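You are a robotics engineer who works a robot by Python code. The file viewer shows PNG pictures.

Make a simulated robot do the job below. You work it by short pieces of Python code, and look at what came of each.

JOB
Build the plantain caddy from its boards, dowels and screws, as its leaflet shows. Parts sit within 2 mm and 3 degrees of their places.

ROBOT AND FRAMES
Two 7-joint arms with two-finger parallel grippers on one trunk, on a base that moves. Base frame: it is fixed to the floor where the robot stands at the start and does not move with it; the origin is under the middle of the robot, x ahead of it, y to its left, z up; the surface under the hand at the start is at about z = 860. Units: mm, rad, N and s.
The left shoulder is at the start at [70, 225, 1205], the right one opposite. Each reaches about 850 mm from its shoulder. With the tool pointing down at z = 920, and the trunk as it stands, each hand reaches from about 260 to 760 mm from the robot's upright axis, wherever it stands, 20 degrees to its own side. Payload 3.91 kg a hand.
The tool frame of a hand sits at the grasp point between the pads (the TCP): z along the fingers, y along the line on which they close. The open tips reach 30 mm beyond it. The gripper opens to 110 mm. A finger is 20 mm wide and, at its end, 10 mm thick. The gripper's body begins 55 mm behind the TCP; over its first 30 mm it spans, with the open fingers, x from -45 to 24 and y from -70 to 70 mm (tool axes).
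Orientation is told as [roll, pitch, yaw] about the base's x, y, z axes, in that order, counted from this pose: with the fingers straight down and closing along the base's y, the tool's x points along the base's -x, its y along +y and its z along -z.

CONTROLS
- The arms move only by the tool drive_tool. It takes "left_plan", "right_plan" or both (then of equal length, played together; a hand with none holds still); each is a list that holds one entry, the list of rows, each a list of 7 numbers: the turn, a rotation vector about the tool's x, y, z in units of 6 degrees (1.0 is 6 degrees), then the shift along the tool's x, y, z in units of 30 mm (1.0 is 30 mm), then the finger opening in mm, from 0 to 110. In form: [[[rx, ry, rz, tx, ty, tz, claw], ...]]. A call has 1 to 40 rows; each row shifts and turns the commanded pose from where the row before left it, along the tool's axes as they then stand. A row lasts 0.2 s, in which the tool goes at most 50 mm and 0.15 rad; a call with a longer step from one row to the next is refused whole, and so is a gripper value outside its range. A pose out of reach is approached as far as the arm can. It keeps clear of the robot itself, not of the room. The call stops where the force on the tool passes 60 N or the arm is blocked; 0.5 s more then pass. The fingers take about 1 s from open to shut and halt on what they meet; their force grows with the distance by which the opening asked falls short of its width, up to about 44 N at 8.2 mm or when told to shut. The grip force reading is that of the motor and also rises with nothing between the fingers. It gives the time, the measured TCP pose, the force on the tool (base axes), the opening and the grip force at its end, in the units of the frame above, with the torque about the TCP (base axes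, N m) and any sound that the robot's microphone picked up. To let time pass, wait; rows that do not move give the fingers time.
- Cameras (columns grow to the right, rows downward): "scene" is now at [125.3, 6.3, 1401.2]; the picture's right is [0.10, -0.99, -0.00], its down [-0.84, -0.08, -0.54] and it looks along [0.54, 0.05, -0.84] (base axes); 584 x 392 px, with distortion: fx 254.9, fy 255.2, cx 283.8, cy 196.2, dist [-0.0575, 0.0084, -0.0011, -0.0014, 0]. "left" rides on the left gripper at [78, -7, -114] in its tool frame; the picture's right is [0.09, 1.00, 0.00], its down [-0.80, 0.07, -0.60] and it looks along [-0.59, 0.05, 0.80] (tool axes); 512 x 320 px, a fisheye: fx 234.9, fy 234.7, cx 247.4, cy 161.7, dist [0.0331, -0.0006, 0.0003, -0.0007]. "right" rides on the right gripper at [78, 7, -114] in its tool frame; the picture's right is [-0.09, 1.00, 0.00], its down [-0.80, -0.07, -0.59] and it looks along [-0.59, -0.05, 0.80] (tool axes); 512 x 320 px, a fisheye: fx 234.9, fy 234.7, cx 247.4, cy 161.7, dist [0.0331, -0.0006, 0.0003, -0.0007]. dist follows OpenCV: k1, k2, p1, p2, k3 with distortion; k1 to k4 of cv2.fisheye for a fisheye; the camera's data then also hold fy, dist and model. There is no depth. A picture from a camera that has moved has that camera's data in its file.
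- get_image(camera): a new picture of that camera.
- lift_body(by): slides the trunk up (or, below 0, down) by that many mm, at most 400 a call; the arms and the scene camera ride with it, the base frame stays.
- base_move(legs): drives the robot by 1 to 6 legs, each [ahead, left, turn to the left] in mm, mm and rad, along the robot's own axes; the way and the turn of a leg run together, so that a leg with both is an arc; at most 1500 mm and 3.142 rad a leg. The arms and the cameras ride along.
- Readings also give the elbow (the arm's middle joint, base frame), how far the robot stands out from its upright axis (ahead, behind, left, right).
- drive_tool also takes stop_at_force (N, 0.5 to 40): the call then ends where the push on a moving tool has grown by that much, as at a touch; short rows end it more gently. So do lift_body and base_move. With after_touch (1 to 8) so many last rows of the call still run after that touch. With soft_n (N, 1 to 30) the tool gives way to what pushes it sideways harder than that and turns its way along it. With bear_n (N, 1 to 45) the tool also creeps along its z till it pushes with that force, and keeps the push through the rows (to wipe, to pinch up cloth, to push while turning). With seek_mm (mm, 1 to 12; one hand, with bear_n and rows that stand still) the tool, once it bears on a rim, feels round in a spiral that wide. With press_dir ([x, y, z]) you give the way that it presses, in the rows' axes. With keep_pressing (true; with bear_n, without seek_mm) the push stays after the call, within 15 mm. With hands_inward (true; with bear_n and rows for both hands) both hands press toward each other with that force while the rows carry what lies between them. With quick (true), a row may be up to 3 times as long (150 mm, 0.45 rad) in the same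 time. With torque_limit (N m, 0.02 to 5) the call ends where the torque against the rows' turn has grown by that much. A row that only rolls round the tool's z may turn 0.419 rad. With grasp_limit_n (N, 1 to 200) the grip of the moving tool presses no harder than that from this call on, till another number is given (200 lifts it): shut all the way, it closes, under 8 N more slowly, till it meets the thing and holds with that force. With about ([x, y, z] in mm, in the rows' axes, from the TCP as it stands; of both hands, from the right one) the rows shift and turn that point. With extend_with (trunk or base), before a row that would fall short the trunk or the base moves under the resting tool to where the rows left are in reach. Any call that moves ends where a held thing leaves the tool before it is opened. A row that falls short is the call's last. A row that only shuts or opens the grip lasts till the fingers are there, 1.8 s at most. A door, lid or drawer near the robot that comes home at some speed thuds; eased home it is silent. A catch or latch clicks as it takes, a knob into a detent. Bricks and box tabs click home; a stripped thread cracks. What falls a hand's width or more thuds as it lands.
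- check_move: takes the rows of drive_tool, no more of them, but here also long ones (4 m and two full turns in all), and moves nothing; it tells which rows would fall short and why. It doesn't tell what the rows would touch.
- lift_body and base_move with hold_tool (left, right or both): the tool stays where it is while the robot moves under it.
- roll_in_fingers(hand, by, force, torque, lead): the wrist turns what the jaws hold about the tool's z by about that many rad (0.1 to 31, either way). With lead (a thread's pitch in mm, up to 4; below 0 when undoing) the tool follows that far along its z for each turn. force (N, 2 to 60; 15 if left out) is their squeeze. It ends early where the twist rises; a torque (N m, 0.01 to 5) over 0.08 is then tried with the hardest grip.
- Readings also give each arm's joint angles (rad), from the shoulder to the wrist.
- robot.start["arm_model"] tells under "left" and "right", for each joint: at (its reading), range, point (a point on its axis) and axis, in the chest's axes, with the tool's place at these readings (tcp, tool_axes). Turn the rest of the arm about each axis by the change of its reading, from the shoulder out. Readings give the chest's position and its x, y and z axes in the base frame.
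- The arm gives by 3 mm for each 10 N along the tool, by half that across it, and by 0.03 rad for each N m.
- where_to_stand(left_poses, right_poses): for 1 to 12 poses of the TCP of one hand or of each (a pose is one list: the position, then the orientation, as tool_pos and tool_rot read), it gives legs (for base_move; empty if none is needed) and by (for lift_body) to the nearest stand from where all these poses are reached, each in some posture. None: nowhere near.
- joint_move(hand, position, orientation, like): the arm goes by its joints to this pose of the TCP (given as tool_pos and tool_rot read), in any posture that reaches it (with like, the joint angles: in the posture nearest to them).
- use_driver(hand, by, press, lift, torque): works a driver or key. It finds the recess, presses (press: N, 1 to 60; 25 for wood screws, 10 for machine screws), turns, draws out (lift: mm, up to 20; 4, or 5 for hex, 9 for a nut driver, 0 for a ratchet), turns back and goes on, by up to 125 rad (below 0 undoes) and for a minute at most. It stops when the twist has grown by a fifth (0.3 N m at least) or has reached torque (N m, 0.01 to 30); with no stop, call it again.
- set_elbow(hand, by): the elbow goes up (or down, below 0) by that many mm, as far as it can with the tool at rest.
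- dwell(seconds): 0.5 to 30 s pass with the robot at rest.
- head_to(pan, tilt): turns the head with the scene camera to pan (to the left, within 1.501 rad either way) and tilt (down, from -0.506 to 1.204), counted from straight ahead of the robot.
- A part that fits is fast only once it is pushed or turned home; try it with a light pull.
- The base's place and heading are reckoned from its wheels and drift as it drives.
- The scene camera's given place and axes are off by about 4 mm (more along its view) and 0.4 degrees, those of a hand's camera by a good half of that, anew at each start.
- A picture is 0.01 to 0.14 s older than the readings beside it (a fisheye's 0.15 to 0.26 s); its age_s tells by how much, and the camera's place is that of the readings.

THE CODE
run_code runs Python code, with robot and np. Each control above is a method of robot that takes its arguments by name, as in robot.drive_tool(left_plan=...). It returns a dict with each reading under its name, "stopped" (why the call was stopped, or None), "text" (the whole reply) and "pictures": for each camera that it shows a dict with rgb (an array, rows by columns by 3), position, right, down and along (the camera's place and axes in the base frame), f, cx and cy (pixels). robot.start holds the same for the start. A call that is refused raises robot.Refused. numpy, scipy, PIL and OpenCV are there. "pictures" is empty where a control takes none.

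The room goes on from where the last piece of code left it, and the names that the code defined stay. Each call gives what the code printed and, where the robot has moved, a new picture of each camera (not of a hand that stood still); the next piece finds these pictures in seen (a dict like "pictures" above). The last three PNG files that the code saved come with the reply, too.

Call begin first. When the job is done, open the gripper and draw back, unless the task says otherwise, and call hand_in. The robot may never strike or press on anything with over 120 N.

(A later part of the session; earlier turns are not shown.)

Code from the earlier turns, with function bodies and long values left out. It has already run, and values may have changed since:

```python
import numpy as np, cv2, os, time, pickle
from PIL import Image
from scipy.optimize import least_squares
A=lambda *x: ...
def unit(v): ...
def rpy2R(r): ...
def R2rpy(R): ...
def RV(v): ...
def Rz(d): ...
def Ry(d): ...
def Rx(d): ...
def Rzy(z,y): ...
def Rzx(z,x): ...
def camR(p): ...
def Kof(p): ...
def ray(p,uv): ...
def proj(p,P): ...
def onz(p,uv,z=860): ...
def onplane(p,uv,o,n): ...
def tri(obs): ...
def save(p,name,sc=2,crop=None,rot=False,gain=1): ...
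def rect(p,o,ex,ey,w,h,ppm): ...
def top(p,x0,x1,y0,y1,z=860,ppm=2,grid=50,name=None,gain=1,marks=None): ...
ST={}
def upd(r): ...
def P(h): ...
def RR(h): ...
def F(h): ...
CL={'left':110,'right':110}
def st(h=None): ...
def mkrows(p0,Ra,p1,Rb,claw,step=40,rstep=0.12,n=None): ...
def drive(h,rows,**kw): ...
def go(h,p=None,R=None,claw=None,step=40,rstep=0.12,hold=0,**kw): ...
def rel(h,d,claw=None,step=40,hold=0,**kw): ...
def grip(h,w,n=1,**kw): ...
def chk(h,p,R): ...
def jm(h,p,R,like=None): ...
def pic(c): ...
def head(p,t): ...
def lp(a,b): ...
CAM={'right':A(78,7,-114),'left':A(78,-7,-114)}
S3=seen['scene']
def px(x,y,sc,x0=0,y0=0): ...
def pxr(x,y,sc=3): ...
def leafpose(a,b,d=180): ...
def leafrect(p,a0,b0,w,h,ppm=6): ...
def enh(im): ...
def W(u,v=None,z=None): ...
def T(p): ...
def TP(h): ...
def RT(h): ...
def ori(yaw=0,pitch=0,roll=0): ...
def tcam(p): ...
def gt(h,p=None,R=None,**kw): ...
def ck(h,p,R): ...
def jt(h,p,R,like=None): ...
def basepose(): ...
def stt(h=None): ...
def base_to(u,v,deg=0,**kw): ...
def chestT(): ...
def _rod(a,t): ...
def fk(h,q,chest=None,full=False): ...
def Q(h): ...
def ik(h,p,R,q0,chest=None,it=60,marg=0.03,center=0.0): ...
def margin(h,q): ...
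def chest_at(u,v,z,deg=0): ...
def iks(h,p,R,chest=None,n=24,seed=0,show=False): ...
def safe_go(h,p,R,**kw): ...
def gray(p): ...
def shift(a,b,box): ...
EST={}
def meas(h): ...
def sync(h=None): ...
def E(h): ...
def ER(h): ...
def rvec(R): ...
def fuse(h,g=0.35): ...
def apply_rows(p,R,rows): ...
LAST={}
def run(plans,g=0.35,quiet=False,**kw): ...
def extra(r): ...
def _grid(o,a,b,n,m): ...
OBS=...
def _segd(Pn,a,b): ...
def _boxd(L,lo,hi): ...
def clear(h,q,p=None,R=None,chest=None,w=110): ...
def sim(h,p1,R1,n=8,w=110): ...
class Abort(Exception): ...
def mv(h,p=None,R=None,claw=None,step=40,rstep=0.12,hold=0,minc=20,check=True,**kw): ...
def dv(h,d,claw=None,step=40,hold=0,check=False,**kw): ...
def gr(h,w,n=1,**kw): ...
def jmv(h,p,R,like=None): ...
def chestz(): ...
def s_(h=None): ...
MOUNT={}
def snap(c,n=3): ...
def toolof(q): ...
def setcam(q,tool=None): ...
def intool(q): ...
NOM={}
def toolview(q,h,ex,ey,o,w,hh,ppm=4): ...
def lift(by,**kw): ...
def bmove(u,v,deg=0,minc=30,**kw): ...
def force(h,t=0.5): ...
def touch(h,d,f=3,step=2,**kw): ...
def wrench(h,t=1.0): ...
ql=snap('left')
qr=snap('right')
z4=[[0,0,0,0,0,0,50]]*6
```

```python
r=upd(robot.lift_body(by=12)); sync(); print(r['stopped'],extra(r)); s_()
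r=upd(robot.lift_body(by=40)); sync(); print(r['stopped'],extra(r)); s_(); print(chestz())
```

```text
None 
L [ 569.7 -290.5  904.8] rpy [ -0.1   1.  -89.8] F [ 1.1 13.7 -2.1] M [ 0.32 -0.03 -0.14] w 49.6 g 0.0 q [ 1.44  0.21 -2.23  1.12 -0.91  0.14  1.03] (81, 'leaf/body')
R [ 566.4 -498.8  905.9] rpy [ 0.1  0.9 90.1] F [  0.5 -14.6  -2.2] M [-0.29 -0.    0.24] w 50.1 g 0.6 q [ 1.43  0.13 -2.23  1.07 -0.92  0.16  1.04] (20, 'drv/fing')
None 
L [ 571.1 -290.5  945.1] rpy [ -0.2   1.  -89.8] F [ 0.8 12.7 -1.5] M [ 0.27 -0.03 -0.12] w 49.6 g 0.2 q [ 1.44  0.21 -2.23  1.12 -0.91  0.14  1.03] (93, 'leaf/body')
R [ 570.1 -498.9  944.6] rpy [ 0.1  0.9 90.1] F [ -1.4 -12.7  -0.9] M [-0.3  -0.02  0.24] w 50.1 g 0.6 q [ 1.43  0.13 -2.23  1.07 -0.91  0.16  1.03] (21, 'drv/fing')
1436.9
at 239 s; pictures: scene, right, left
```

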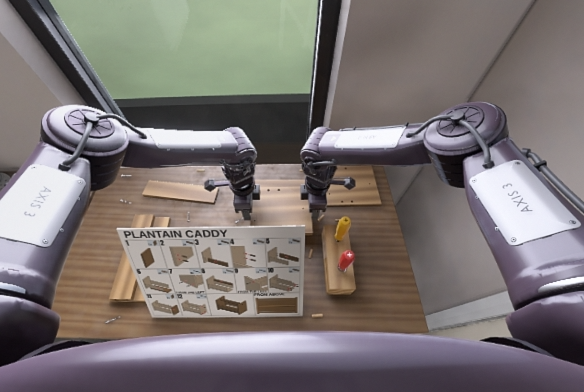

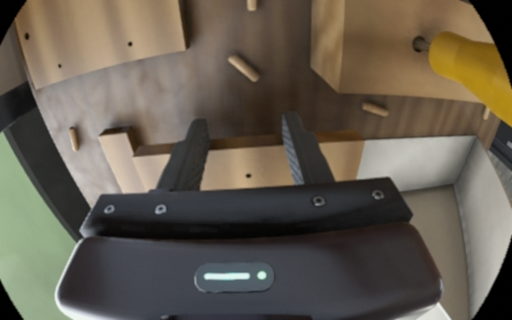

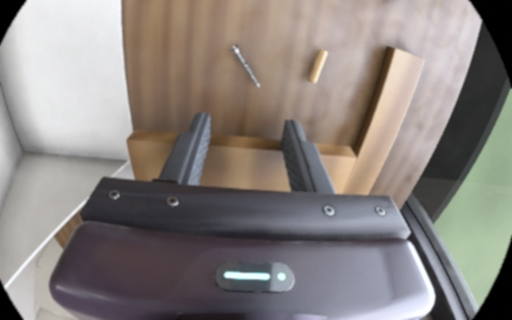

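```python
S3t=tcam(S3)
top(S3t,-100,600,-950,700,z=0,ppm=0.8,grid=100,name='a.png',gain=1.6)
```

```text
at 239 s; pictures: a.png
```

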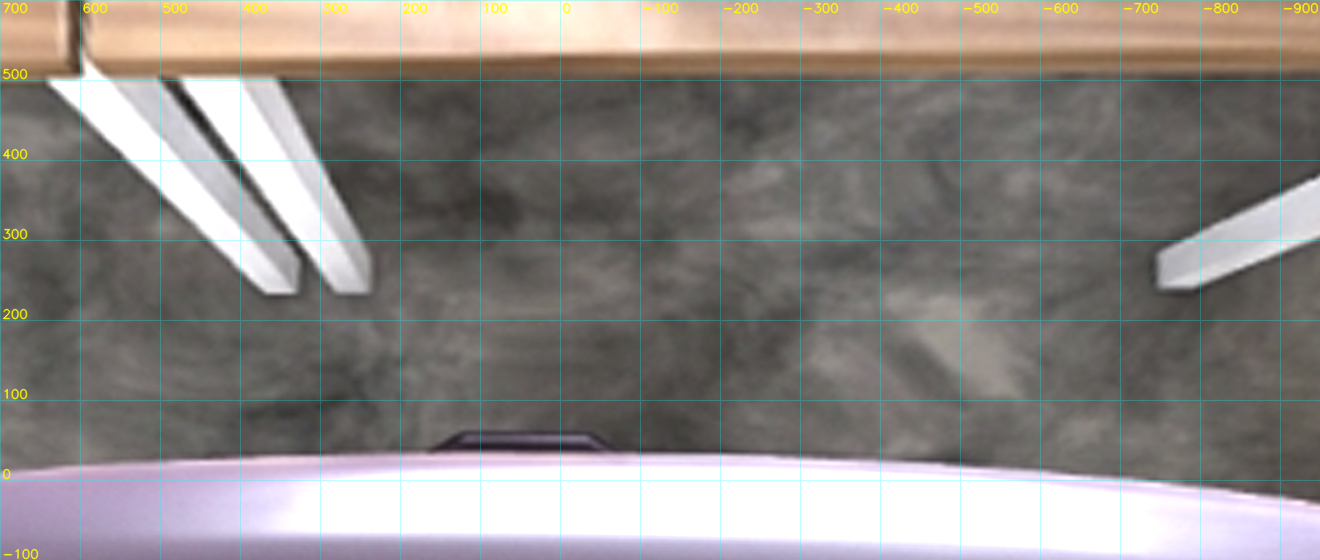

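```python
bmove(30,-80,0,minc=15); s_()
bmove(30,-80,25); s_()
bmove(-20,10,25); s_()
```

```text
base [ 29.41 -75.69  -0.62] None
L [563.2  34.5 946.5] rpy [ -0.2   1.3 -89.6] F [ 1.  12.9 -1.9] M [ 0.27  0.04 -0.11] w 49.6 g 0.0 q [ 1.44  0.21 -2.23  1.12 -0.91  0.14  1.03] (100, 'leaf/body')
R [ 563.9 -174.3  944.9] rpy [ 0.2  0.8 90.2] F [ -0.3 -13.7  -0.8] M [-0.26 -0.04  0.26] w 50.1 g 0.7 q [ 1.43  0.13 -2.23  1.07 -0.91  0.16  1.03] (82, 'leaf/body')
base [ 27.23 -81.52  25.34] None
L [459.8 256.4 945.5] rpy [ -0.2   0.9 -63.8] F [-6.1 12.4 -1.1] M [ 0.21  0.14 -0.13] w 49.6 g 0.0 q [ 1.44  0.21 -2.23  1.13 -0.91  0.14  1.03] (209, 'leaf/body')
R [552.4  67.5 945.7] rpy [  0.1   1.1 115.9] F [  5.2 -11.6  -1.6] M [-0.24 -0.14  0.22] w 50.1 g 0.7 q [ 1.43  0.13 -2.23  1.07 -0.92  0.16  1.03] (109, 'leaf/body')
base [-20.29  15.07  25.45] None
L [412.1 350.6 945.7] rpy [ -0.2   1.  -63.7] F [-6.3 12.5 -2.4] M [ 0.23  0.12 -0.13] w 49.6 g 0.1 q [ 1.44  0.21 -2.23  1.12 -0.91  0.14  1.03] (303, 'leaf/body')
R [501.8 163.1 944.7] rpy [  0.2   1.  116.2] F [  5.3 -11.6  -1.6] M [-0.28 -0.08  0.23] w 50.1 g 0.2 q [ 1.43  0.13 -2.23  1.07 -0.91  0.16  1.03] (142, 'leaf/fore')
at 246 s; pictures: scene, right, left
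```

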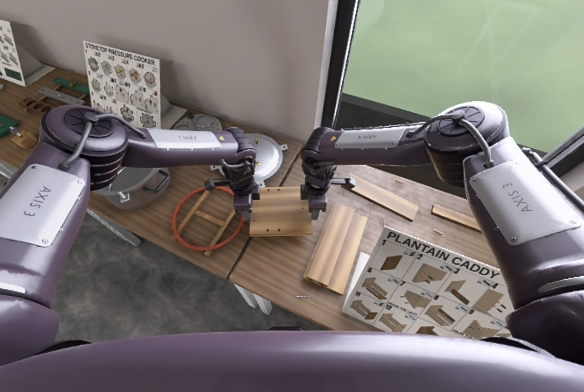

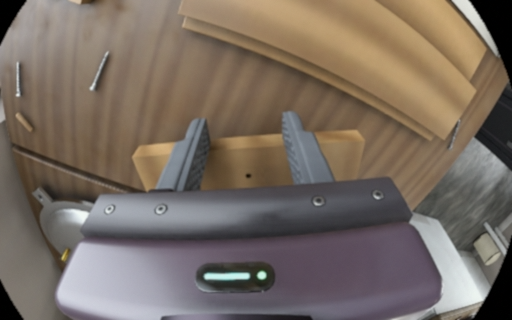

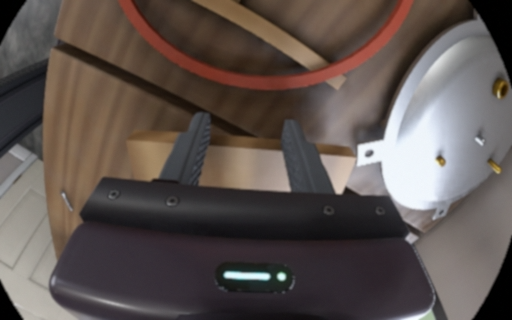

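```python
lib7=r'''
def both_rows(c,d,w,n):
    plans={}
    for h in('left','right'):
        p0,Ra=EST[h]; rows=[]; p,R=p0,Ra
        for i in range(1,n+1):
            Q_=RV(A(w)*i/n); p1=A(c)+Q_@(p0-A(c))+A(d)*i/n; R1=Q_@Ra
            rows+=mkrows(p,R,p1,R1,CL[h],n=1); p,R=p1,R1
        plans[h]=rows
    return plans
def both(c,d,w=(0,0,0),n=10,hold=1,check=True,**kw):
    pl=both_rows(c,d,w,n)
    if check:
        t=robot.check_move(left_plan=[pl['left']],right_plan=[pl['right']])['text']
        if 'every row' not in t: raise Abort(t[:400])
    for h in pl: pl[h]=pl[h]+[[0,0,0,0,0,0,CL[h]]]*hold
    return run(pl,**kw)
'''
open('lib7.py','w').write(lib7); exec(lib7)
c=(E('left')+E('right'))/2
r=both(c,A(455,235,c[2])-c,(0,0,np.radians(-26.2)),n=20); s_()
ql=snap('left'); qr=snap('right')
Image.fromarray(np.hstack([top(ql,300,620,60,440,z=866,ppm=1.8),top(qr,300,620,20,400,z=880,ppm=1.8)])).save('a.png')
```

```text
L [461.2 336.3 946.6] rpy [ -0.1   1.1 -90.3] F [-2.6 12.6 -2. ] M [ 0.27  0.01 -0.36] w 50.1 g 1.0 q [ 1.38  0.05 -2.2   0.84 -0.95  0.23  0.48] (275, 'wall/body')
R [454.2 128.4 944.6] rpy [ 0.5  1.2 89. ] F [  3.  -12.6  -1. ] M [-0.27 -0.02 -0.19] w 50.2 g 1.3 q [ 1.38  0.3  -2.08  1.34 -1.   -0.05  1.52] (62, 'leaf/cam')
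at 251 s; pictures: scene, right, left, a.png
```

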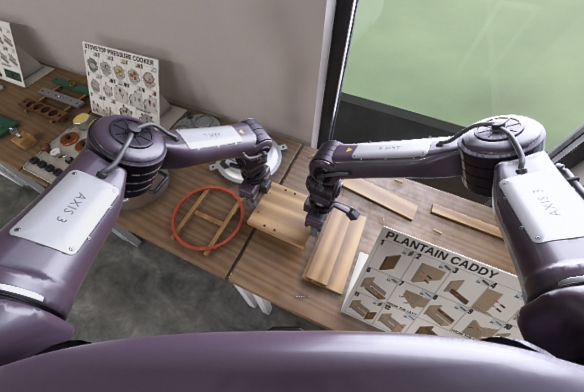

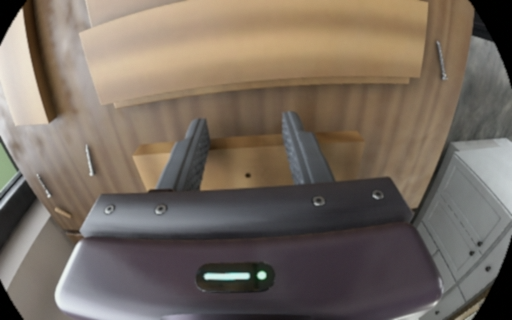

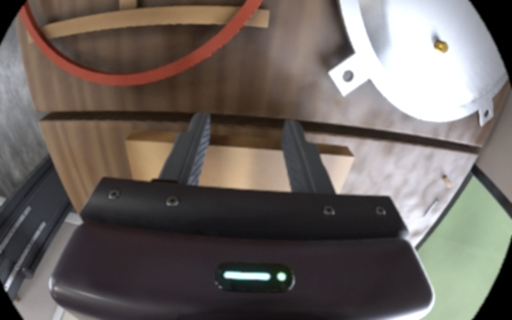

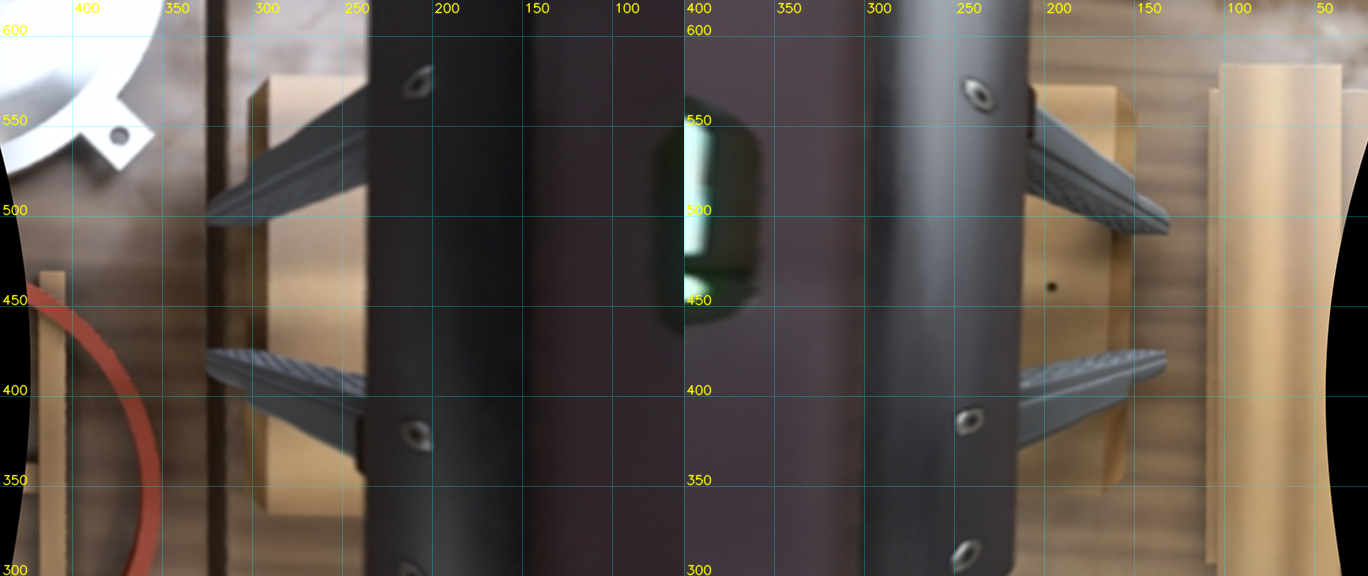

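```python
c=(E('left')+E('right'))/2
both(c,(0,0,-40),n=8,hold=2); s_()
r=both(c,(0,0,-14),n=14,hold=2,stop_at_force=4); print(r['stopped']); s_()
run({'left':mkrows(E('left'),ER('left'),E('left')+A(0,6,0),ER('left'),50,n=4),'right':mkrows(E('right'),ER('right'),E('right')+A(0,-4,0),ER('right'),50,n=4)}); s_()
both(c,(0,0,60),n=4)
mv('right',(450,110,1250),ori(90)); 
mv('right',(380,-60,1300),ori(90)); s_()
```

```text
L [462.5 336.9 907.5] rpy [ -0.1   1.2 -90.4] F [-3.5 14.  -2.1] M [ 0.31  0.02 -0.43] w 49.8 g 1.3 q [ 1.25 -0.04 -2.22  0.61 -0.93  0.26  0.4 ] (274, 'wall/body')
R [454.3 127.9 903.6] rpy [ 0.5  1.3 88.8] F [  3.4 -14.5  -2.1] M [-0.29 -0.01 -0.37] w 50.7 g 1.6 q [ 1.3   0.25 -2.12  1.22 -0.93 -0.04  1.49] (75, 'leaf/cam')
  >> stopped in row 11 (right hand): the force on the tool changed by as much as was asked; the commanded pose now lies on the row's line, as far along as the tool got
stopped in row 11 (right hand): the force on the tool changed by as much as was asked; the commanded pose now lies on the row's line, as far along as the tool got
L [461.4 338.5 896.1] rpy [ -0.1   1.2 -90.4] F [ 0.1  1.2 -1. ] M [-0.01  0.02 -0.01] w 49.6 g 0.3 q [ 1.22 -0.07 -2.23  0.54 -0.92  0.28  0.38] (275, 'wall/body')
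R [453.1 129.3 895.5] rpy [ 0.5  1.3 88.5] F [-0.3 -0.3  0.4] M [ 0.    0.   -0.01] w 49.9 g 0.5 q [ 1.28  0.23 -2.12  1.18 -0.92 -0.05  1.48] (78, 'leaf/cam')
L [461.3 344.3 896.1] rpy [ -0.1   1.1 -90.2] F [ 0.5  0.1 -1. ] M [-0.02 -0.03 -0.01] w 49.6 g 0.0 q [ 1.21 -0.07 -2.24  0.52 -0.92  0.3   0.37] (274, 'wall/body')
R [453.4 126.1 894.8] rpy [ 0.5  1.  88.8] F [ 0.6  1.4 -0.2] M [0.04 0.01 0.03] w 50.2 g 0.1 q [ 1.28  0.25 -2.12  1.2  -0.92 -0.05  1.48] (75, 'leaf/cam')
L [458.7 343.7 957.9] rpy [  0.    1.2 -90.2] F [-0.2 -0.1  1.4] M [ 0.02 -0.01 -0.02] w 49.6 g 0.0 q [ 1.38  0.09 -2.13  0.85 -1.01  0.19  0.43] (276, 'wall/body')
R [ 379.3  -60.7 1302. ] rpy [ 0.   0.1 90.1] F [ 0.3  0.3 -0.2] M [-0.01  0.    0.02] w 50.2 g 0.1 q [ 2.66  1.04 -2.21  2.41 -1.45  0.58  1.68] (140, 'leaf/fing')
at 263 s; pictures: scene, right, left
```

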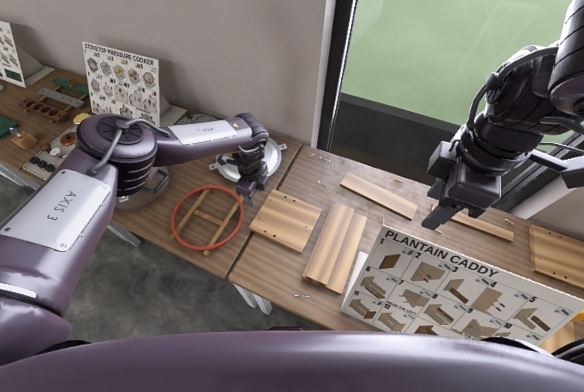

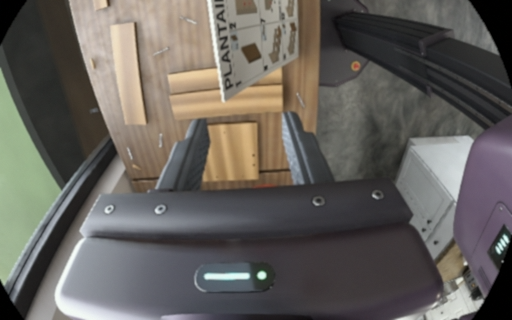

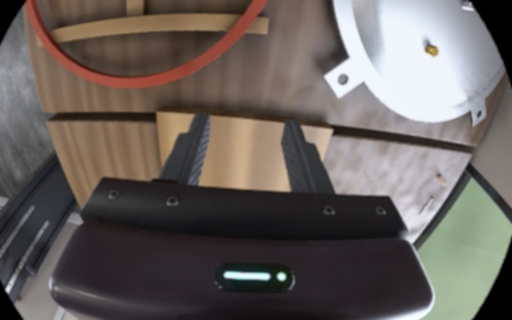

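```python
mv('left',(457,345,930),ori(-90),claw=70,hold=2)
mv('left',(457,345,895),None,step=8,hold=2)
print(touch('left',(0,-29,0),8,2)); s_('left')
dv('left',(0,8,0)); dv('left',(0,0,100))
mv('left',(380,330,1150),ori(-70),claw=110)
bmove(-30,60,0); lift(-60) ; s_()
```

```text
None
L [455.7 316.7 895.3] rpy [  0.2   0.3 -90.3] F [-0.1  1.8 -0.3] M [ 0.02  0.01 -0.01] w 69.8 g 0.0 q [ 1.22 -0.05 -2.17  0.61 -0.93  0.21  0.39] (279, 'wall/body')
base [-28.76  55.33  -0.1 ] None
L [ 465.3  172.1 1089.1] rpy [ -0.1  -0.2 -95.5] F [-0.3  0.8 -0.2] M [-0.04  0.02 -0.01] w 110.0 g 0.1 q [ 1.82  0.48 -1.98  1.67 -1.25  0.19  1.08] (160, 'leaf/body')
R [ 298.8 -177.9 1242.9] rpy [-0.1 -0.1 64.5] F [-0.7 -0.1  0.4] M [ 0.01 -0.01  0.  ] w 50.2 g 0.0 q [ 2.66  1.04 -2.22  2.41 -1.44  0.57  1.68] (106, 'leaf/fing')
at 277 s; pictures: scene, right, left
```

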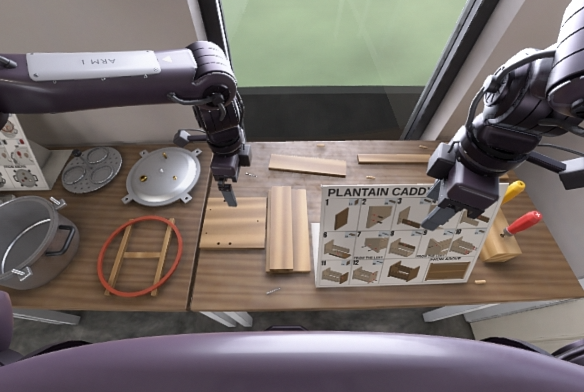

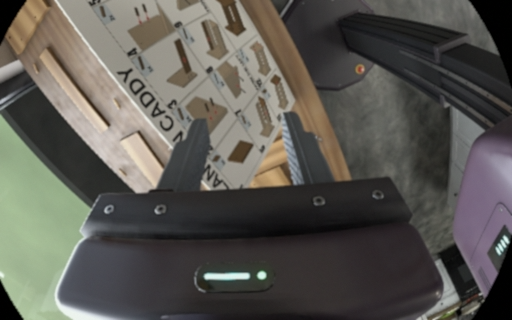

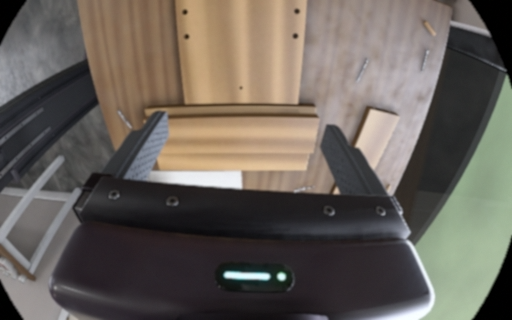

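```python
lib8=r'''
def blob(q,P0,r,ex=(0,-1,0),ey=(-1,0,0),search=5,ppm=3,dbg=None):
    """dark round hole near P0 on the plane (ex,ey); returns point, contrast, ring roughness"""
    ex=A(ex); ey=A(ey); P0=A(P0); H=search+r+7
    im=rect(q,P0-H*ex-H*ey,ex,ey,2*H,2*H,ppm).astype(np.float32); g=im[...,0]*.5+im[...,1]*.5
    n=g.shape[0]; yy,xx=np.mgrid[:n,:n]/ppm-H
    s=cv2.GaussianBlur(g,(0,0),r*ppm*.6)/(cv2.GaussianBlur(g,(0,0),(r+3)*ppm)+1); s[np.hypot(xx,yy)>search]=9
    j,i=np.unravel_index(np.argmin(s),s.shape); c=A(xx[j,i],yy[j,i])
    for it in range(6):
        d=np.hypot(xx-c[0],yy-c[1]); ring=(d>r+2.5)&(d<r+5); M=np.c_[np.ones(ring.sum()),xx[ring],yy[ring]]
        co=np.linalg.lstsq(M,g[ring],rcond=None)[0]; bg=np.maximum(co[0]+co[1]*xx+co[2]*yy,5); dk=1-g/bg
        con=np.percentile(dk[d<r],80); w=np.clip((dk/max(con,.02)-.15)/.55,0,1)*(d<r+2.5)
        if w.sum()<1: return P0,0,1
        c=A((w*xx).sum(),(w*yy).sum())/w.sum()
    rough=np.std(dk[ring]); col=im[ring].mean(0)
    if col[0]<col[2]*1.08 or col[0]<50: rough=1
    if dbg is not None: dbg.append(cv2.circle(np.clip(im,0,255).astype(np.uint8).copy(),(int((c[0]+H)*ppm*16),int((c[1]+H)*ppm*16)),int(r*ppm*16),(0,255,0),1,cv2.LINE_AA,4))
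    return P0+c[0]*ex+c[1]*ey,con,rough
def lookpose(h,c,R,dist=260,ang=20):
    d=A(-np.sin(np.radians(ang)),0,np.cos(np.radians(ang)))
    return A(c)-R@(CAM[h]+dist*d)
'''
open('lib8.py','w').write(lib8); exec(lib8)
cA=A(457,212,876)
cal={'left':[],'right':[]}
for yaw,pit,rol,dist in [(-90,0,0,280),(-90,0,0,215),(-45,10,0,260),(0,12,0,250),(0,-10,0,300),(-60,0,0,330),(-135,0,0,250),(-180,0,0,260),(-180,15,0,220),(-225,0,0,270),(-150,0,15,260),(-90,20,0,240),(-90,-15,0,280)]:
    R=ori(yaw,pit,rol); p=lookpose('left',cA,R,dist,18)
    try: mv('left',p,R,hold=3); cal['left'].append(snap('left'))
    except Abort as e: print(yaw,pit,rol,str(e)[:150])
print(len(cal['left']))
top(cal['left'][0],350,570,90,330,z=876,ppm=3,grid=20,name='a.png')
```

```text
13
at 305 s; pictures: scene, left, a.png
```

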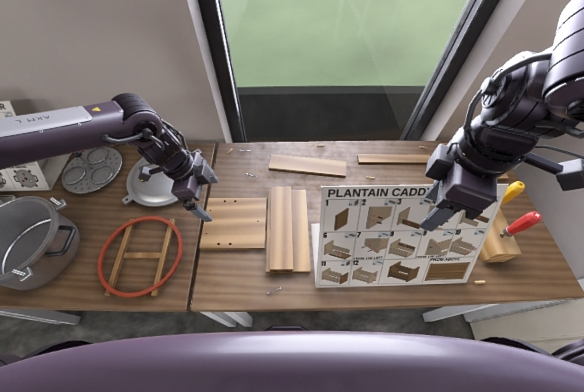

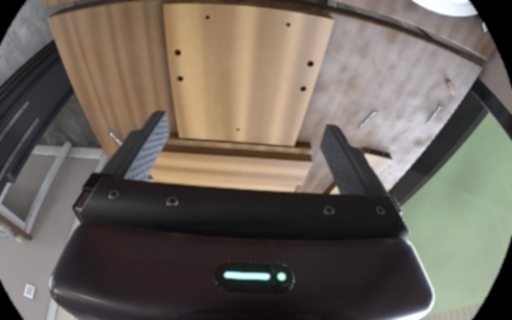

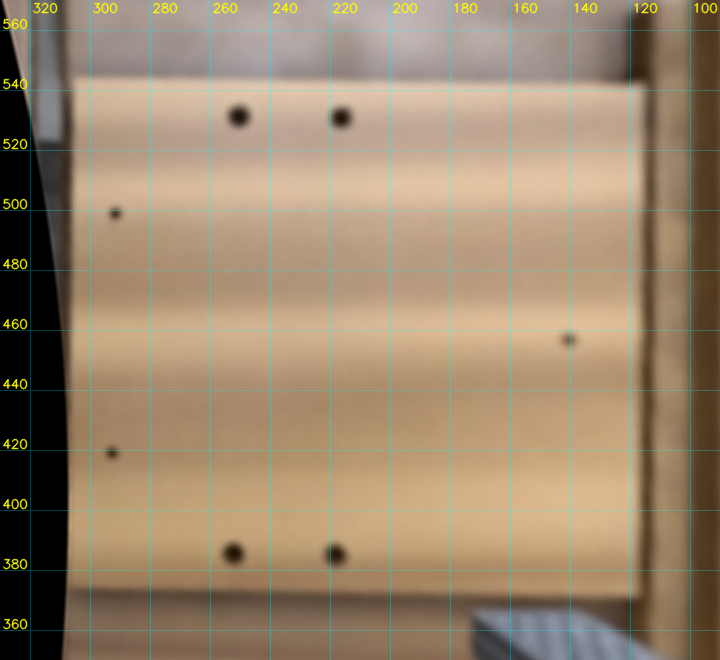

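```python
mv('left',(330,420,1200),ori(-90))
mv('right',(400,100,1250),ori(70),claw=110)
for yaw,pit,rol,dist in [(90,0,0,300),(90,0,0,230),(45,10,0,260),(10,12,0,250),(10,-10,0,300),(60,0,0,330),(135,0,0,250),(180,0,0,260),(180,15,0,220),(225,0,0,270),(150,0,-15,260),(90,20,0,240),(110,-10,0,290)]:
    R=ori(yaw,pit,rol); p=lookpose('right',cA,R,dist,18)
    try: mv('right',p,R,hold=3,minc=35); cal['right'].append(snap('right'))
    except Abort as e: print(yaw,pit,rol,str(e)[:150])
print(len(cal['right']))
mv('right',(400,100,1250),ori(90))
H0=np.array([(531.3,250.5,876),(531,216.3,876),(385.7,252.2,876),(385.3,218.2,876),(499,291.7,876),(419,292.8,876),(456.8,140.5,876)]); HR=[4,4,4,4,2.2,2.2,2.2]
def collect(Hs):
    obs=[]
    for h in cal:
        for i,q in enumerate(cal[h]):
            for k in range(7):
                uv=proj(q,Hs[k])[0]
                if not(8<uv[0]<504 and 8<uv[1]<168): continue
                X,con,ro=blob(q,Hs[k],HR[k],search=7)
                if con>0.25 and ro<0.06: obs.append((h,i,k,proj(q,X)[0]))
    return obs
obs=collect(H0); print(len(obs))
def calfit(obs,H0):
    views=sorted({(o[0],o[1]) for o in obs}); vi={v:i for i,v in enumerate(views)}; tools={v:toolof(cal[v[0]][v[1]]) for v in views}
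    def un(x):
        Mo={h:(NOM[h][0]+x[6*j:6*j+3],NOM[h][1]@RV(x[6*j+3:6*j+6]/1000)) for j,h in enumerate(('left','right'))}
        Hs=H0+np.c_[x[12:26].reshape(7,2),np.full(7,x[26])]; return Mo,Hs,x[27:].reshape(-1,6)
    def res(x):
        Mo,Hs,dv_=un(x); out=[]
        for v in views:
            p,R=tools[v]; d=dv_[vi[v]]; p=p+d[:3]; R=RV(d[3:]/1000)@R; t,M=Mo[v[0]]; Rc=R@M
            q=dict(cal[v[0]][v[1]]); q['position']=p+R@t; q['right'],q['down'],q['along']=Rc.T
            oo=[o for o in obs if (o[0],o[1])==v]; out.append(((proj(q,Hs[[o[2] for o in oo]])-np.array([o[3] for o in oo]))/0.25).ravel())
        out+= [dv_[:,:3].ravel()/0.6,dv_[:,3:].ravel()/1.2,x[[0,1,2,6,7,8]]/3,x[[3,4,5,9,10,11]]/6,[x[26]/0.7]]
        return np.concatenate(out)
    s=least_squares(res,np.zeros(27+6*len(views)),loss='soft_l1'); Mo,Hs,d=un(s.x)
    cov=np.linalg.inv(s.jac.T@s.jac); print('mount',s.x[:12],'sd',np.sqrt(np.diag(cov))[:12],'dz',s.x[26]); print('px rms',np.std(s.fun[:2*len(obs)])*.25,'pose sd',d.std(0))
    return Mo,Hs
Mo,HsA=calfit(obs,H0); print(HsA)
```

```text
Traceback (most recent call last):
  File "code39", line 2, in <module>
    mv('left',(330,420,1200),ori(-90))
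    ~~^^^^^^^^^^^^^^^^^^^^^^^^^^^^^^^^
Abort: reach: left hand would fall short: row 7 (row 7: joint 3, 5 at its end (1 is at the shoulder); short by 35.0 mm and 0.035 rad; another posture of the arm reaches the last pose; with extend_with the robot looks for a place from which the rows are in reach)
at 305 s; pictures: scene
```

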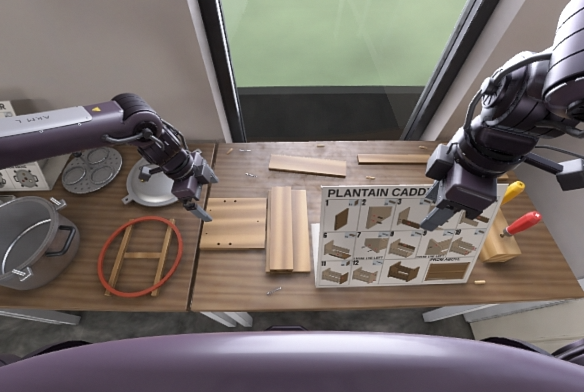

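```python
mv('left',(420,450,1180),Ry(-30)@ori(-90))
mv('right',(400,100,1250),ori(70),claw=110)
for yaw,pit,rol,dist in [(90,0,0,300),(90,0,0,230),(45,10,0,260),(10,12,0,250),(10,-10,0,300),(60,0,0,330),(135,0,0,250),(180,0,0,260),(180,15,0,220),(225,0,0,270),(150,0,-15,260),(90,20,0,240),(110,-10,0,290)]:
    R=ori(yaw,pit,rol); p=lookpose('right',cA,R,dist,18)
    try: mv('right',p,R,hold=3,minc=35); cal['right'].append(snap('right'))
    except Abort as e: print(yaw,pit,rol,str(e)[:150])
print(len(cal['right']))
H0=np.array([(531.3,250.5,876),(531,216.3,876),(385.7,252.2,876),(385.3,218.2,876),(499,291.7,876),(419,292.8,876),(456.8,140.5,876)]); HR=[4,4,4,4,2.2,2.2,2.2]
def collect(Hs):
    obs=[]
    for h in cal:
        for i,q in enumerate(cal[h]):
            for k in range(7):
                uv=proj(q,Hs[k])[0]
                if not(8<uv[0]<504 and 8<uv[1]<168): continue
                X,con,ro=blob(q,Hs[k],HR[k],search=7)
                if con>0.25 and ro<0.06: obs.append((h,i,k,proj(q,X)[0]))
    return obs
obs=collect(H0); print(len(obs))
def calfit(obs,H0):
    views=sorted({(o[0],o[1]) for o in obs}); vi={v:i for i,v in enumerate(views)}; tools={v:toolof(cal[v[0]][v[1]]) for v in views}
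    def un(x):
        Mo={h:(NOM[h][0]+x[6*j:6*j+3],NOM[h][1]@RV(x[6*j+3:6*j+6]/1000)) for j,h in enumerate(('left','right'))}
        Hs=H0+np.c_[x[12:26].reshape(7,2),np.full(7,x[26])]; return Mo,Hs,x[27:].reshape(-1,6)
    def res(x):
        Mo,Hs,dv_=un(x); out=[]
        for v in views:
            p,R=tools[v]; d=dv_[vi[v]]; p=p+d[:3]; R=RV(d[3:]/1000)@R; t,M=Mo[v[0]]; Rc=R@M
            q=dict(cal[v[0]][v[1]]); q['position']=p+R@t; q['right'],q['down'],q['along']=Rc.T
            oo=[o for o in obs if (o[0],o[1])==v]; out.append(((proj(q,Hs[[o[2] for o in oo]])-np.array([o[3] for o in oo]))/0.25).ravel())
        out+= [dv_[:,:3].ravel()/0.6,dv_[:,3:].ravel()/1.2,x[[0,1,2,6,7,8]]/3,x[[3,4,5,9,10,11]]/6,[x[26]/0.7]]
        return np.concatenate(out)
    s=least_squares(res,np.zeros(27+6*len(views)),loss='soft_l1'); Mo,Hs,d=un(s.x)
    cov=np.linalg.inv(s.jac.T@s.jac); print('mount',s.x[:12],'sd',np.sqrt(np.diag(cov))[:12],'dz',s.x[26]); print('px rms',np.std(s.fun[:2*len(obs)])*.25,'pose sd',d.std(0))
    return Mo,Hs
Mo,HsA=calfit(obs,H0); print(HsA)
```

```text
90 0 0 reach: right hand would fall short: row 6 (row 6: the arm would meet the robot's body; short by 8.0 mm and 0.017 rad; another posture of the arm reach
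90 0 0 reach: right hand would fall short: row 7, 8 (row 7: the arm would meet the robot's body; short by 26.0 mm and 0.035 rad; no clear posture reaches the
45 10 0 reach: right hand would fall short: row 5, 6, 7, 8 (row 5: the arm would meet the robot's body; short by 16.0 mm and 0.035 rad; no clear posture reach
10 12 0 reach: right hand would fall short: row 6, 7, 8, 9 (row 6: the arm would meet the robot's body; short by 11.0 mm and 0.035 rad; no clear posture reach
135 0 0 reach: right hand would fall short: row 6, 7, 8, 9, 10, 11 (row 6: the arm would meet the robot's body; short by 4.0 mm and 0.052 rad; no clear postur
180 0 0 reach: right hand would fall short: row 11, 12, 13, 14, 15, 16, 17, 18 (row 11: the arm would meet the robot's body; short by 2.0 mm and 0.052 rad; no
180 15 0 reach: right hand would fall short: row 7 (row 7: the arm would meet the robot's body; short by 6.0 mm and 0.105 rad; another posture of the arm reach
225 0 0 reach: right hand would fall short: row 13, 16, 17, 18, 19, 20, 21, 22, 23, 24, 25 (row 13: the arm would meet the robot's body; short by 2.0 mm and 0
90 20 0 reach: right hand would fall short: row 4, 5, 6, 7, 8, 9, 10 (row 4: the arm would meet the robot's body; short by 4.0 mm and 0.052 rad; no clear post
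4
111
mount [-0.98  0.53  0.4   0.43  1.39  2.91 -1.96  1.65  0.85 -2.42  3.81 -0.23] sd [0.69 0.65 1.46 1.89 2.88 3.66 1.01 1.05 1.65 2.85 3.71 3.5 ] dz 0.4640864566843502
px rms 0.06428237863516283 pose sd [0.41 0.56 0.39 0.22 0.2  0.45]
[[531.74 250.27 876.46]
 [531.23 216.45 876.46]
 [386.62 252.41 876.46]
 [386.06 218.61 876.46]
 [499.5  291.43 876.46]
 [420.01 292.68 876.46]
 [457.52 141.03 876.46]]
at 320 s; pictures: scene, right, left
```

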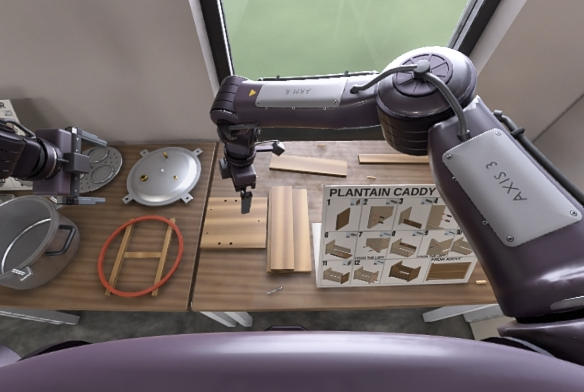

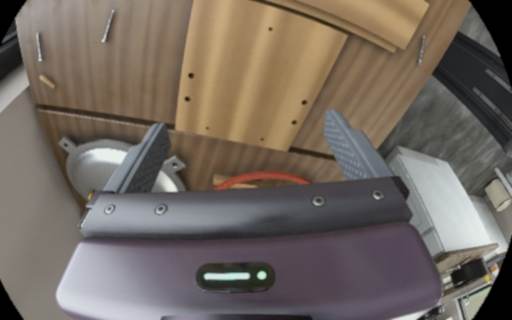

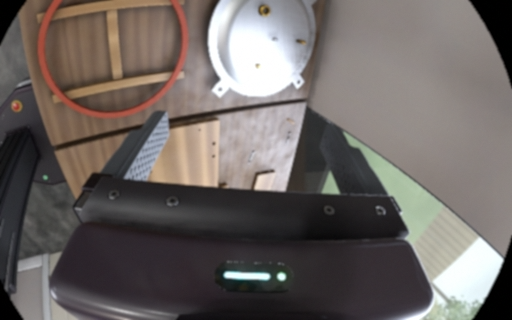

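```python
for h in Mo: MOUNT[h]=Mo[h]
mv('right',(400,60,1260),ori(90))
mv('left',(420,330,1230),Ry(-15)@ori(-90))
bmove(-90,200,0); s_()
head(0.5,1.0); Sx=snap('scene'); head(0,1.0)
print(Sx['position'])
top(Sx,150,850,280,1150,z=860,ppm=1,name='a.png')
cal2={'left':[],'right':[]}
for yaw,pit,rol,dist in [(90,0,0,300),(90,0,0,230),(45,10,0,260),(10,12,0,250),(10,-10,0,300),(60,0,0,330),(135,0,0,250),(180,0,0,260),(180,15,0,220),(225,0,0,270),(270,0,0,240),(150,0,-15,260),(90,20,0,240),(110,-10,0,290)]:
    R=ori(yaw,pit,rol); p=lookpose('right',cA,R,dist,18)
    try: mv('right',p,R,hold=3,minc=35); cal2['right'].append(snap('right'))
    except Abort as e: print(yaw,pit,rol,str(e)[:150])
print(len(cal2['right']))
```

```text
base [-92.38 205.41  -0.27] None
L [ 361.   475.9 1230.2] rpy [ 15.   -0.2 -90.2] F [ 0.1  0.3 -0.6] M [-0.    0.03  0.  ] w 110.0 g 0.1 q [ 2.3   1.11 -2.03  2.13 -1.44  0.15  0.99] (370, 'wall/fing')
R [ 337.9  201.9 1260.1] rpy [-0.3  0.1 89.9] F [-0.3 -0.2 -0.3] M [0.02 0.01 0.04] w 109.9 g 0.0 q [ 2.3   0.21 -1.93  1.76 -1.24  0.66  1.54] (238, 'leaf/fing')
[  27.57  238.49 1574.3 ]
45 10 0 reach: right hand would fall short: row 6, 7 (row 6: the arm would meet the robot's body; short by 3.0 mm and 0.087 rad; the last pose is in reach wit
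10 12 0 reach: right hand would fall short: row 10, 11, 12 (row 10: the arm would meet the robot's body; short by 2.0 mm and 0.122 rad; the last pose is in re
90 20 0 reach: right hand would fall short: row 9, 10 (row 9: joint 5 at its end (1 is at the shoulder); short by 7.0 mm and 0.105 rad; no clear posture reach
11
at 355 s; pictures: scene, left, a.png
```

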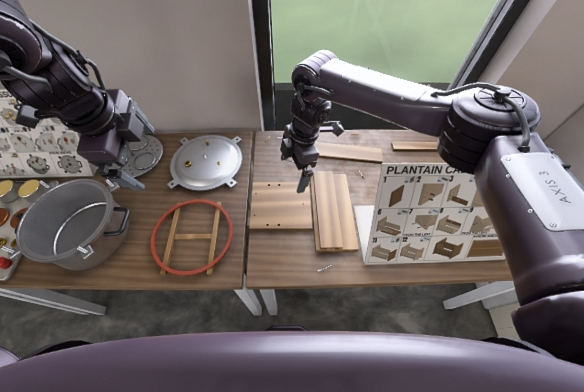

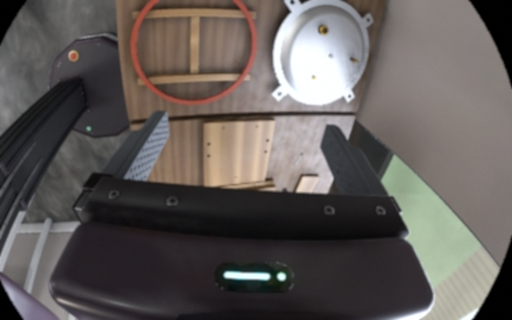

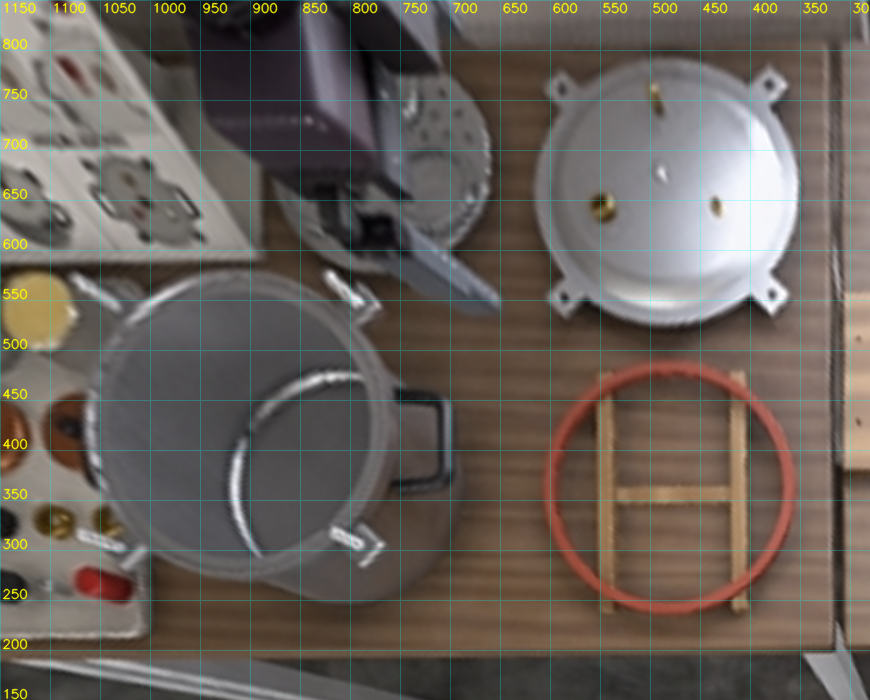

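```python
def _disc(c,r,z): return np.array([(c[0]+k*r*np.cos(a),c[1]+k*r*np.sin(a),z) for k in(.4,.7,1) for a in np.linspace(0,6.28,int(30*k),endpoint=False)])
OBS['nb']=np.r_[_disc((365,805),150,1000),_disc((365,805),120,930),_disc((655,480),130,890),_disc((655,480),50,925),_disc((360,480),125,890),_grid((590,890,860),(0,400,0),(150,0,270),10,10)]
mv('right',(340,-30,1260),Ry(-15)@ori(90))
for yaw,pit,rol,dist in [(-90,0,0,280),(-30,0,0,240),(-135,0,0,250),(-180,0,0,230),(-270,0,0,250)]:
    R=ori(yaw,pit,rol); p=lookpose('left',cA,R,dist,18)
    try: mv('left',p,R,hold=3); cal2['left'].append(snap('left'))
    except Abort as e: print(yaw,pit,rol,str(e)[:150])
sets=[cal,cal2]
def collect2(sets,Hs):
    obs=[]
    for si,c_ in enumerate(sets):
        for h in c_:
            for i,q in enumerate(c_[h]):
                setcam(q)
                for k in range(7):
                    uv=proj(q,Hs[si][k])[0]
                    if not(8<uv[0]<504 and 8<uv[1]<168): continue
                    X,con,ro=blob(q,Hs[si][k],HR[k],search=9)
                    if con>0.25 and ro<0.06: obs.append(((si,h,i),k,proj(q,X)[0]))
    return obs
H2=np.array([blob(cal2['left'][0],x+A(6,0,0),r,search=12)[0] for x,r in zip(HsA,HR)]); print(H2-HsA)
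obs=collect2(sets,[HsA,H2]); print(len(obs))
def calfit2(obs,H0):
    views=sorted({o[0] for o in obs}); Qs={v:sets[v[0]][v[1]][v[2]] for v in views}; tools={v:toolof(Qs[v]) for v in views}; c0=H0.mean(0)
    OO={v:([o[1] for o in obs if o[0]==v],np.array([o[2] for o in obs if o[0]==v])) for v in views}
    def un(x):
        Mo={h:(NOM[h][0]+x[6*j:6*j+3],NOM[h][1]@RV(x[6*j+3:6*j+6]/1000)) for j,h in enumerate(('left','right'))}
        Ha=H0+np.c_[x[12:26].reshape(7,2),np.full(7,x[26])]; Hb=(Ha-c0)@RV([0,0,x[29]/1000]).T+c0+A(x[27],x[28],0); return Mo,[Ha,Hb],x[30:].reshape(-1,6)
    def res(x):
        Mo,Hs,dv_=un(x); out=[]
        for v,d in zip(views,dv_):
            p,R=tools[v]; p=p+d[:3]; R=RV(d[3:]/1000)@R; t,M=Mo[v[1]]; Rc=R@M
            q=dict(Qs[v]); q['position']=p+R@t; q['right'],q['down'],q['along']=Rc.T
            out.append(((proj(q,Hs[v[0]][OO[v][0]])-OO[v][1])/0.12).ravel())
        out+= [dv_[:,:3].ravel()/0.6,dv_[:,3:].ravel()/1.0,x[[0,1,2,6,7,8]]/2,x[[3,4,5,9,10,11]]/4,[(x[26]+H0[0,2]-876)/0.7]]
        return np.concatenate(out)
    x0=np.zeros(30+6*len(views)); x0[27:29]=(H2-HsA).mean(0)[:2]
    s=least_squares(res,x0,loss='soft_l1'); Mo,Hs,d=un(s.x)
    cov=np.linalg.inv(s.jac.T@s.jac); print('mount',s.x[:12],'\nsd',np.sqrt(np.diag(cov))[:12],'dz',s.x[26:30]); print('px rms',np.std(s.fun[:2*len(obs)])*.12,'pose sd',d.std(0))
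    return Mo,Hs
Mo,Hs2=calfit2(obs,HsA); print(Hs2[1])
for h in Mo: MOUNT[h]=Mo[h]
pickle.dump(dict(MOUNT=MOUNT,NOM=NOM,OBS=OBS),open('cal.pkl','wb'))
```

```text
[[-1.49  3.43  0.  ]
 [-1.52  3.51  0.  ]
 [-1.37  3.55  0.  ]
 [-1.42  3.53  0.  ]
 [-1.51  3.49  0.  ]
 [-1.3   3.38  0.  ]
 [-1.63  3.54  0.  ]]
211
mount [-1.01  0.64 -0.25  1.13  1.2   2.74 -1.77  0.93  0.69 -3.24  4.63 -0.18] 
sd [0.41 0.38 1.02 0.94 1.76 2.24 0.47 0.42 1.06 0.95 1.88 2.11] dz [ 0.15 -1.82  2.26 -0.67]
px rms 0.0810797363564963 pose sd [0.47 0.67 0.49 0.2  0.29 0.86]
[[530.13 252.6  876.61]
 [529.61 218.74 876.61]
 [384.75 254.83 876.61]
 [384.18 220.96 876.61]
 [497.88 293.88 876.61]
 [418.26 295.15 876.61]
 [455.75 143.22 876.61]]
at 374 s; pictures: scene, right, left
```

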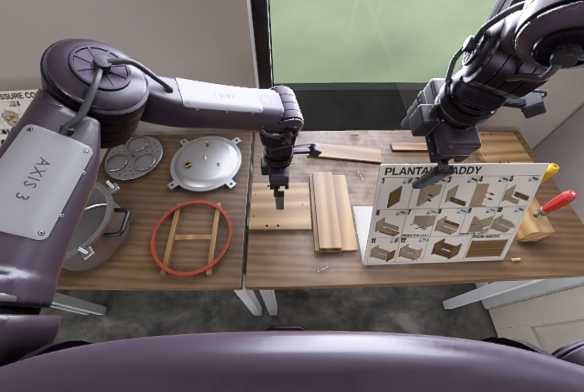

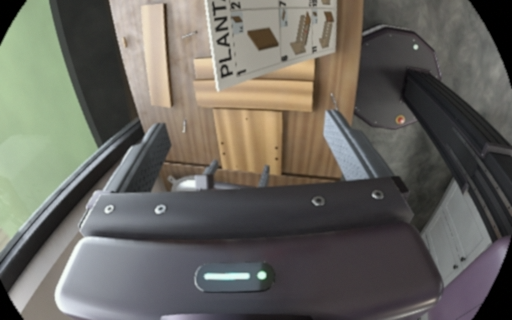

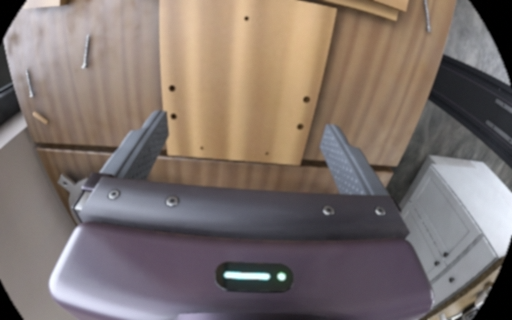

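```python
for h in MOUNT: MOUNT[h]=(MOUNT[h][0]+A(0,0,-0.5),MOUNT[h][1])
lib9=r'''
def park(h,z=1260,claw=None):
    b=basepose(); s=1 if h=='left' else -1; Rb=Rz(b[2])
    p=A(b[0],b[1],0)+Rb@A(430,s*230,z); R=Rb@Ry(-15)@ori(-90*s)
    if E(h)[2]<z-130: mv(h,A(E(h)[0],E(h)[1],z-100),None)
    mv(h,p,R,claw=claw)
def findrod(q,c0,L,D,z,rad=22,metal=False,name=None):
    """find a lying rod near c0; returns centre, axis angle (deg), score"""
    ppm=3; H=rad+L/2+8; im=top(q,c0[0]-H,c0[0]+H,c0[1]-H,c0[1]+H,z=z,ppm=ppm,grid=0); f=im.astype(np.float32)
    g=(f[...,2] if metal else (f[...,0]*.6+f[...,1]*.6-f[...,2]*.2)); g=np.log(g+10); g=g-cv2.GaussianBlur(g,(0,0),14*ppm)
    n=int((L/2+5)*ppm); yy,xx=np.mgrid[-n:n+1,-n:n+1]/ppm; best=(-9,)
    for a in np.arange(0,180,1.5):
        t=np.radians(a); al=-yy*np.cos(t)-xx*np.sin(t); ac=-yy*np.sin(t)+xx*np.cos(t)
        sg=lambda x:1/(1+np.exp(-x/.5)); inn=sg(L/2-abs(al))*sg(D/2-abs(ac)); out=sg(L/2+4-abs(al))*sg(D/2+4-abs(ac))*(1-inn)
        k=(inn/inn.sum()-out/out.sum()).astype(np.float32); r=cv2.filter2D(g,-1,k); m=int((H-rad)*ppm); rr=r[m:-m,m:-m]
        j,i=np.unravel_index(rr.argmax(),rr.shape)
        if rr[j,i]>best[0]: best=(rr[j,i],a,A(c0[0]+H-(j+m)/ppm,c0[1]+H-(i+m)/ppm,z))
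    sc,a,c=best; ax=A(np.cos(np.radians(a)),np.sin(np.radians(a)),0); nx=A(-ax[1],ax[0],0)
    o=top(q,c[0]-32,c[0]+32,c[1]-32,c[1]+32,z=z,ppm=6,grid=0)
    for sa in(-1,1):
        for sb in(-1,1):
            p=ax*sa*L/2+nx*sb*(D/2+3); cv2.drawMarker(o,(int((32-p[1])*6),int((32-p[0])*6)),(0,255,0),cv2.MARKER_CROSS,7,1)
    cv2.putText(o,'+',(int((32-ax[1]*28)*6)-6,int((32-ax[0]*28)*6)+5),0,.6,(255,0,0),2)
    LAST['rod']=o
    if name: Image.fromarray(o).save(name)
    return c,a,float(sc)
def show(ims,name='a.png'):
    Hh=max(i.shape[0] for i in ims); Image.fromarray(np.hstack([np.pad(i,((0,Hh-i.shape[0]),(0,4),(0,0))) for i in ims])).save(name)
def zoom(q,Pw,w=40,sc=5,marks=None):
    uv=proj(q,Pw)[0]; M=np.array([[sc,0,w*sc-uv[0]*sc],[0,sc,w*sc-uv[1]*sc]]); im=cv2.warpAffine(q['rgb'],M,(2*w*sc,2*w*sc),flags=cv2.INTER_CUBIC)
    if marks is not None:
        for m in proj(q,marks): cv2.drawMarker(im,tuple(int(round(x)) for x in M@[m[0],m[1],1]),(0,255,0),cv2.MARKER_CROSS,7,1)
    return im
'''
open('lib9.py','w').write(lib9); exec(lib9)
park('left'); park('right')
bmove(-60,-20); bmove(30,-60)
mv('right',(600,-250,1200),ori(90),claw=60)
mv('right',(622,-240,990),ori(90),hold=3); s_('right')
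q=snap('right'); print(findrod(q,(622,-248),30,8,864)); show([LAST['rod']])
```

```text
base [-58.82 -27.1   -0.1 ] None
base [ 35.85 -57.85  -0.27] None
R [ 624.  -241.4  990. ] rpy [ 0.   0.1 90.3] F [ 0.3  0.1 -0.6] M [-0.01  0.01  0.  ] w 59.4 g 0.0 q [ 1.62  0.33 -2.19  1.1  -1.03  0.3   0.84] (112, 'wall/body')
(array([ 627.33, -241.  ,  864.  ]), np.float64(79.5), 0.3623858690261841)
at 392 s; pictures: scene, right, left, a.png
```

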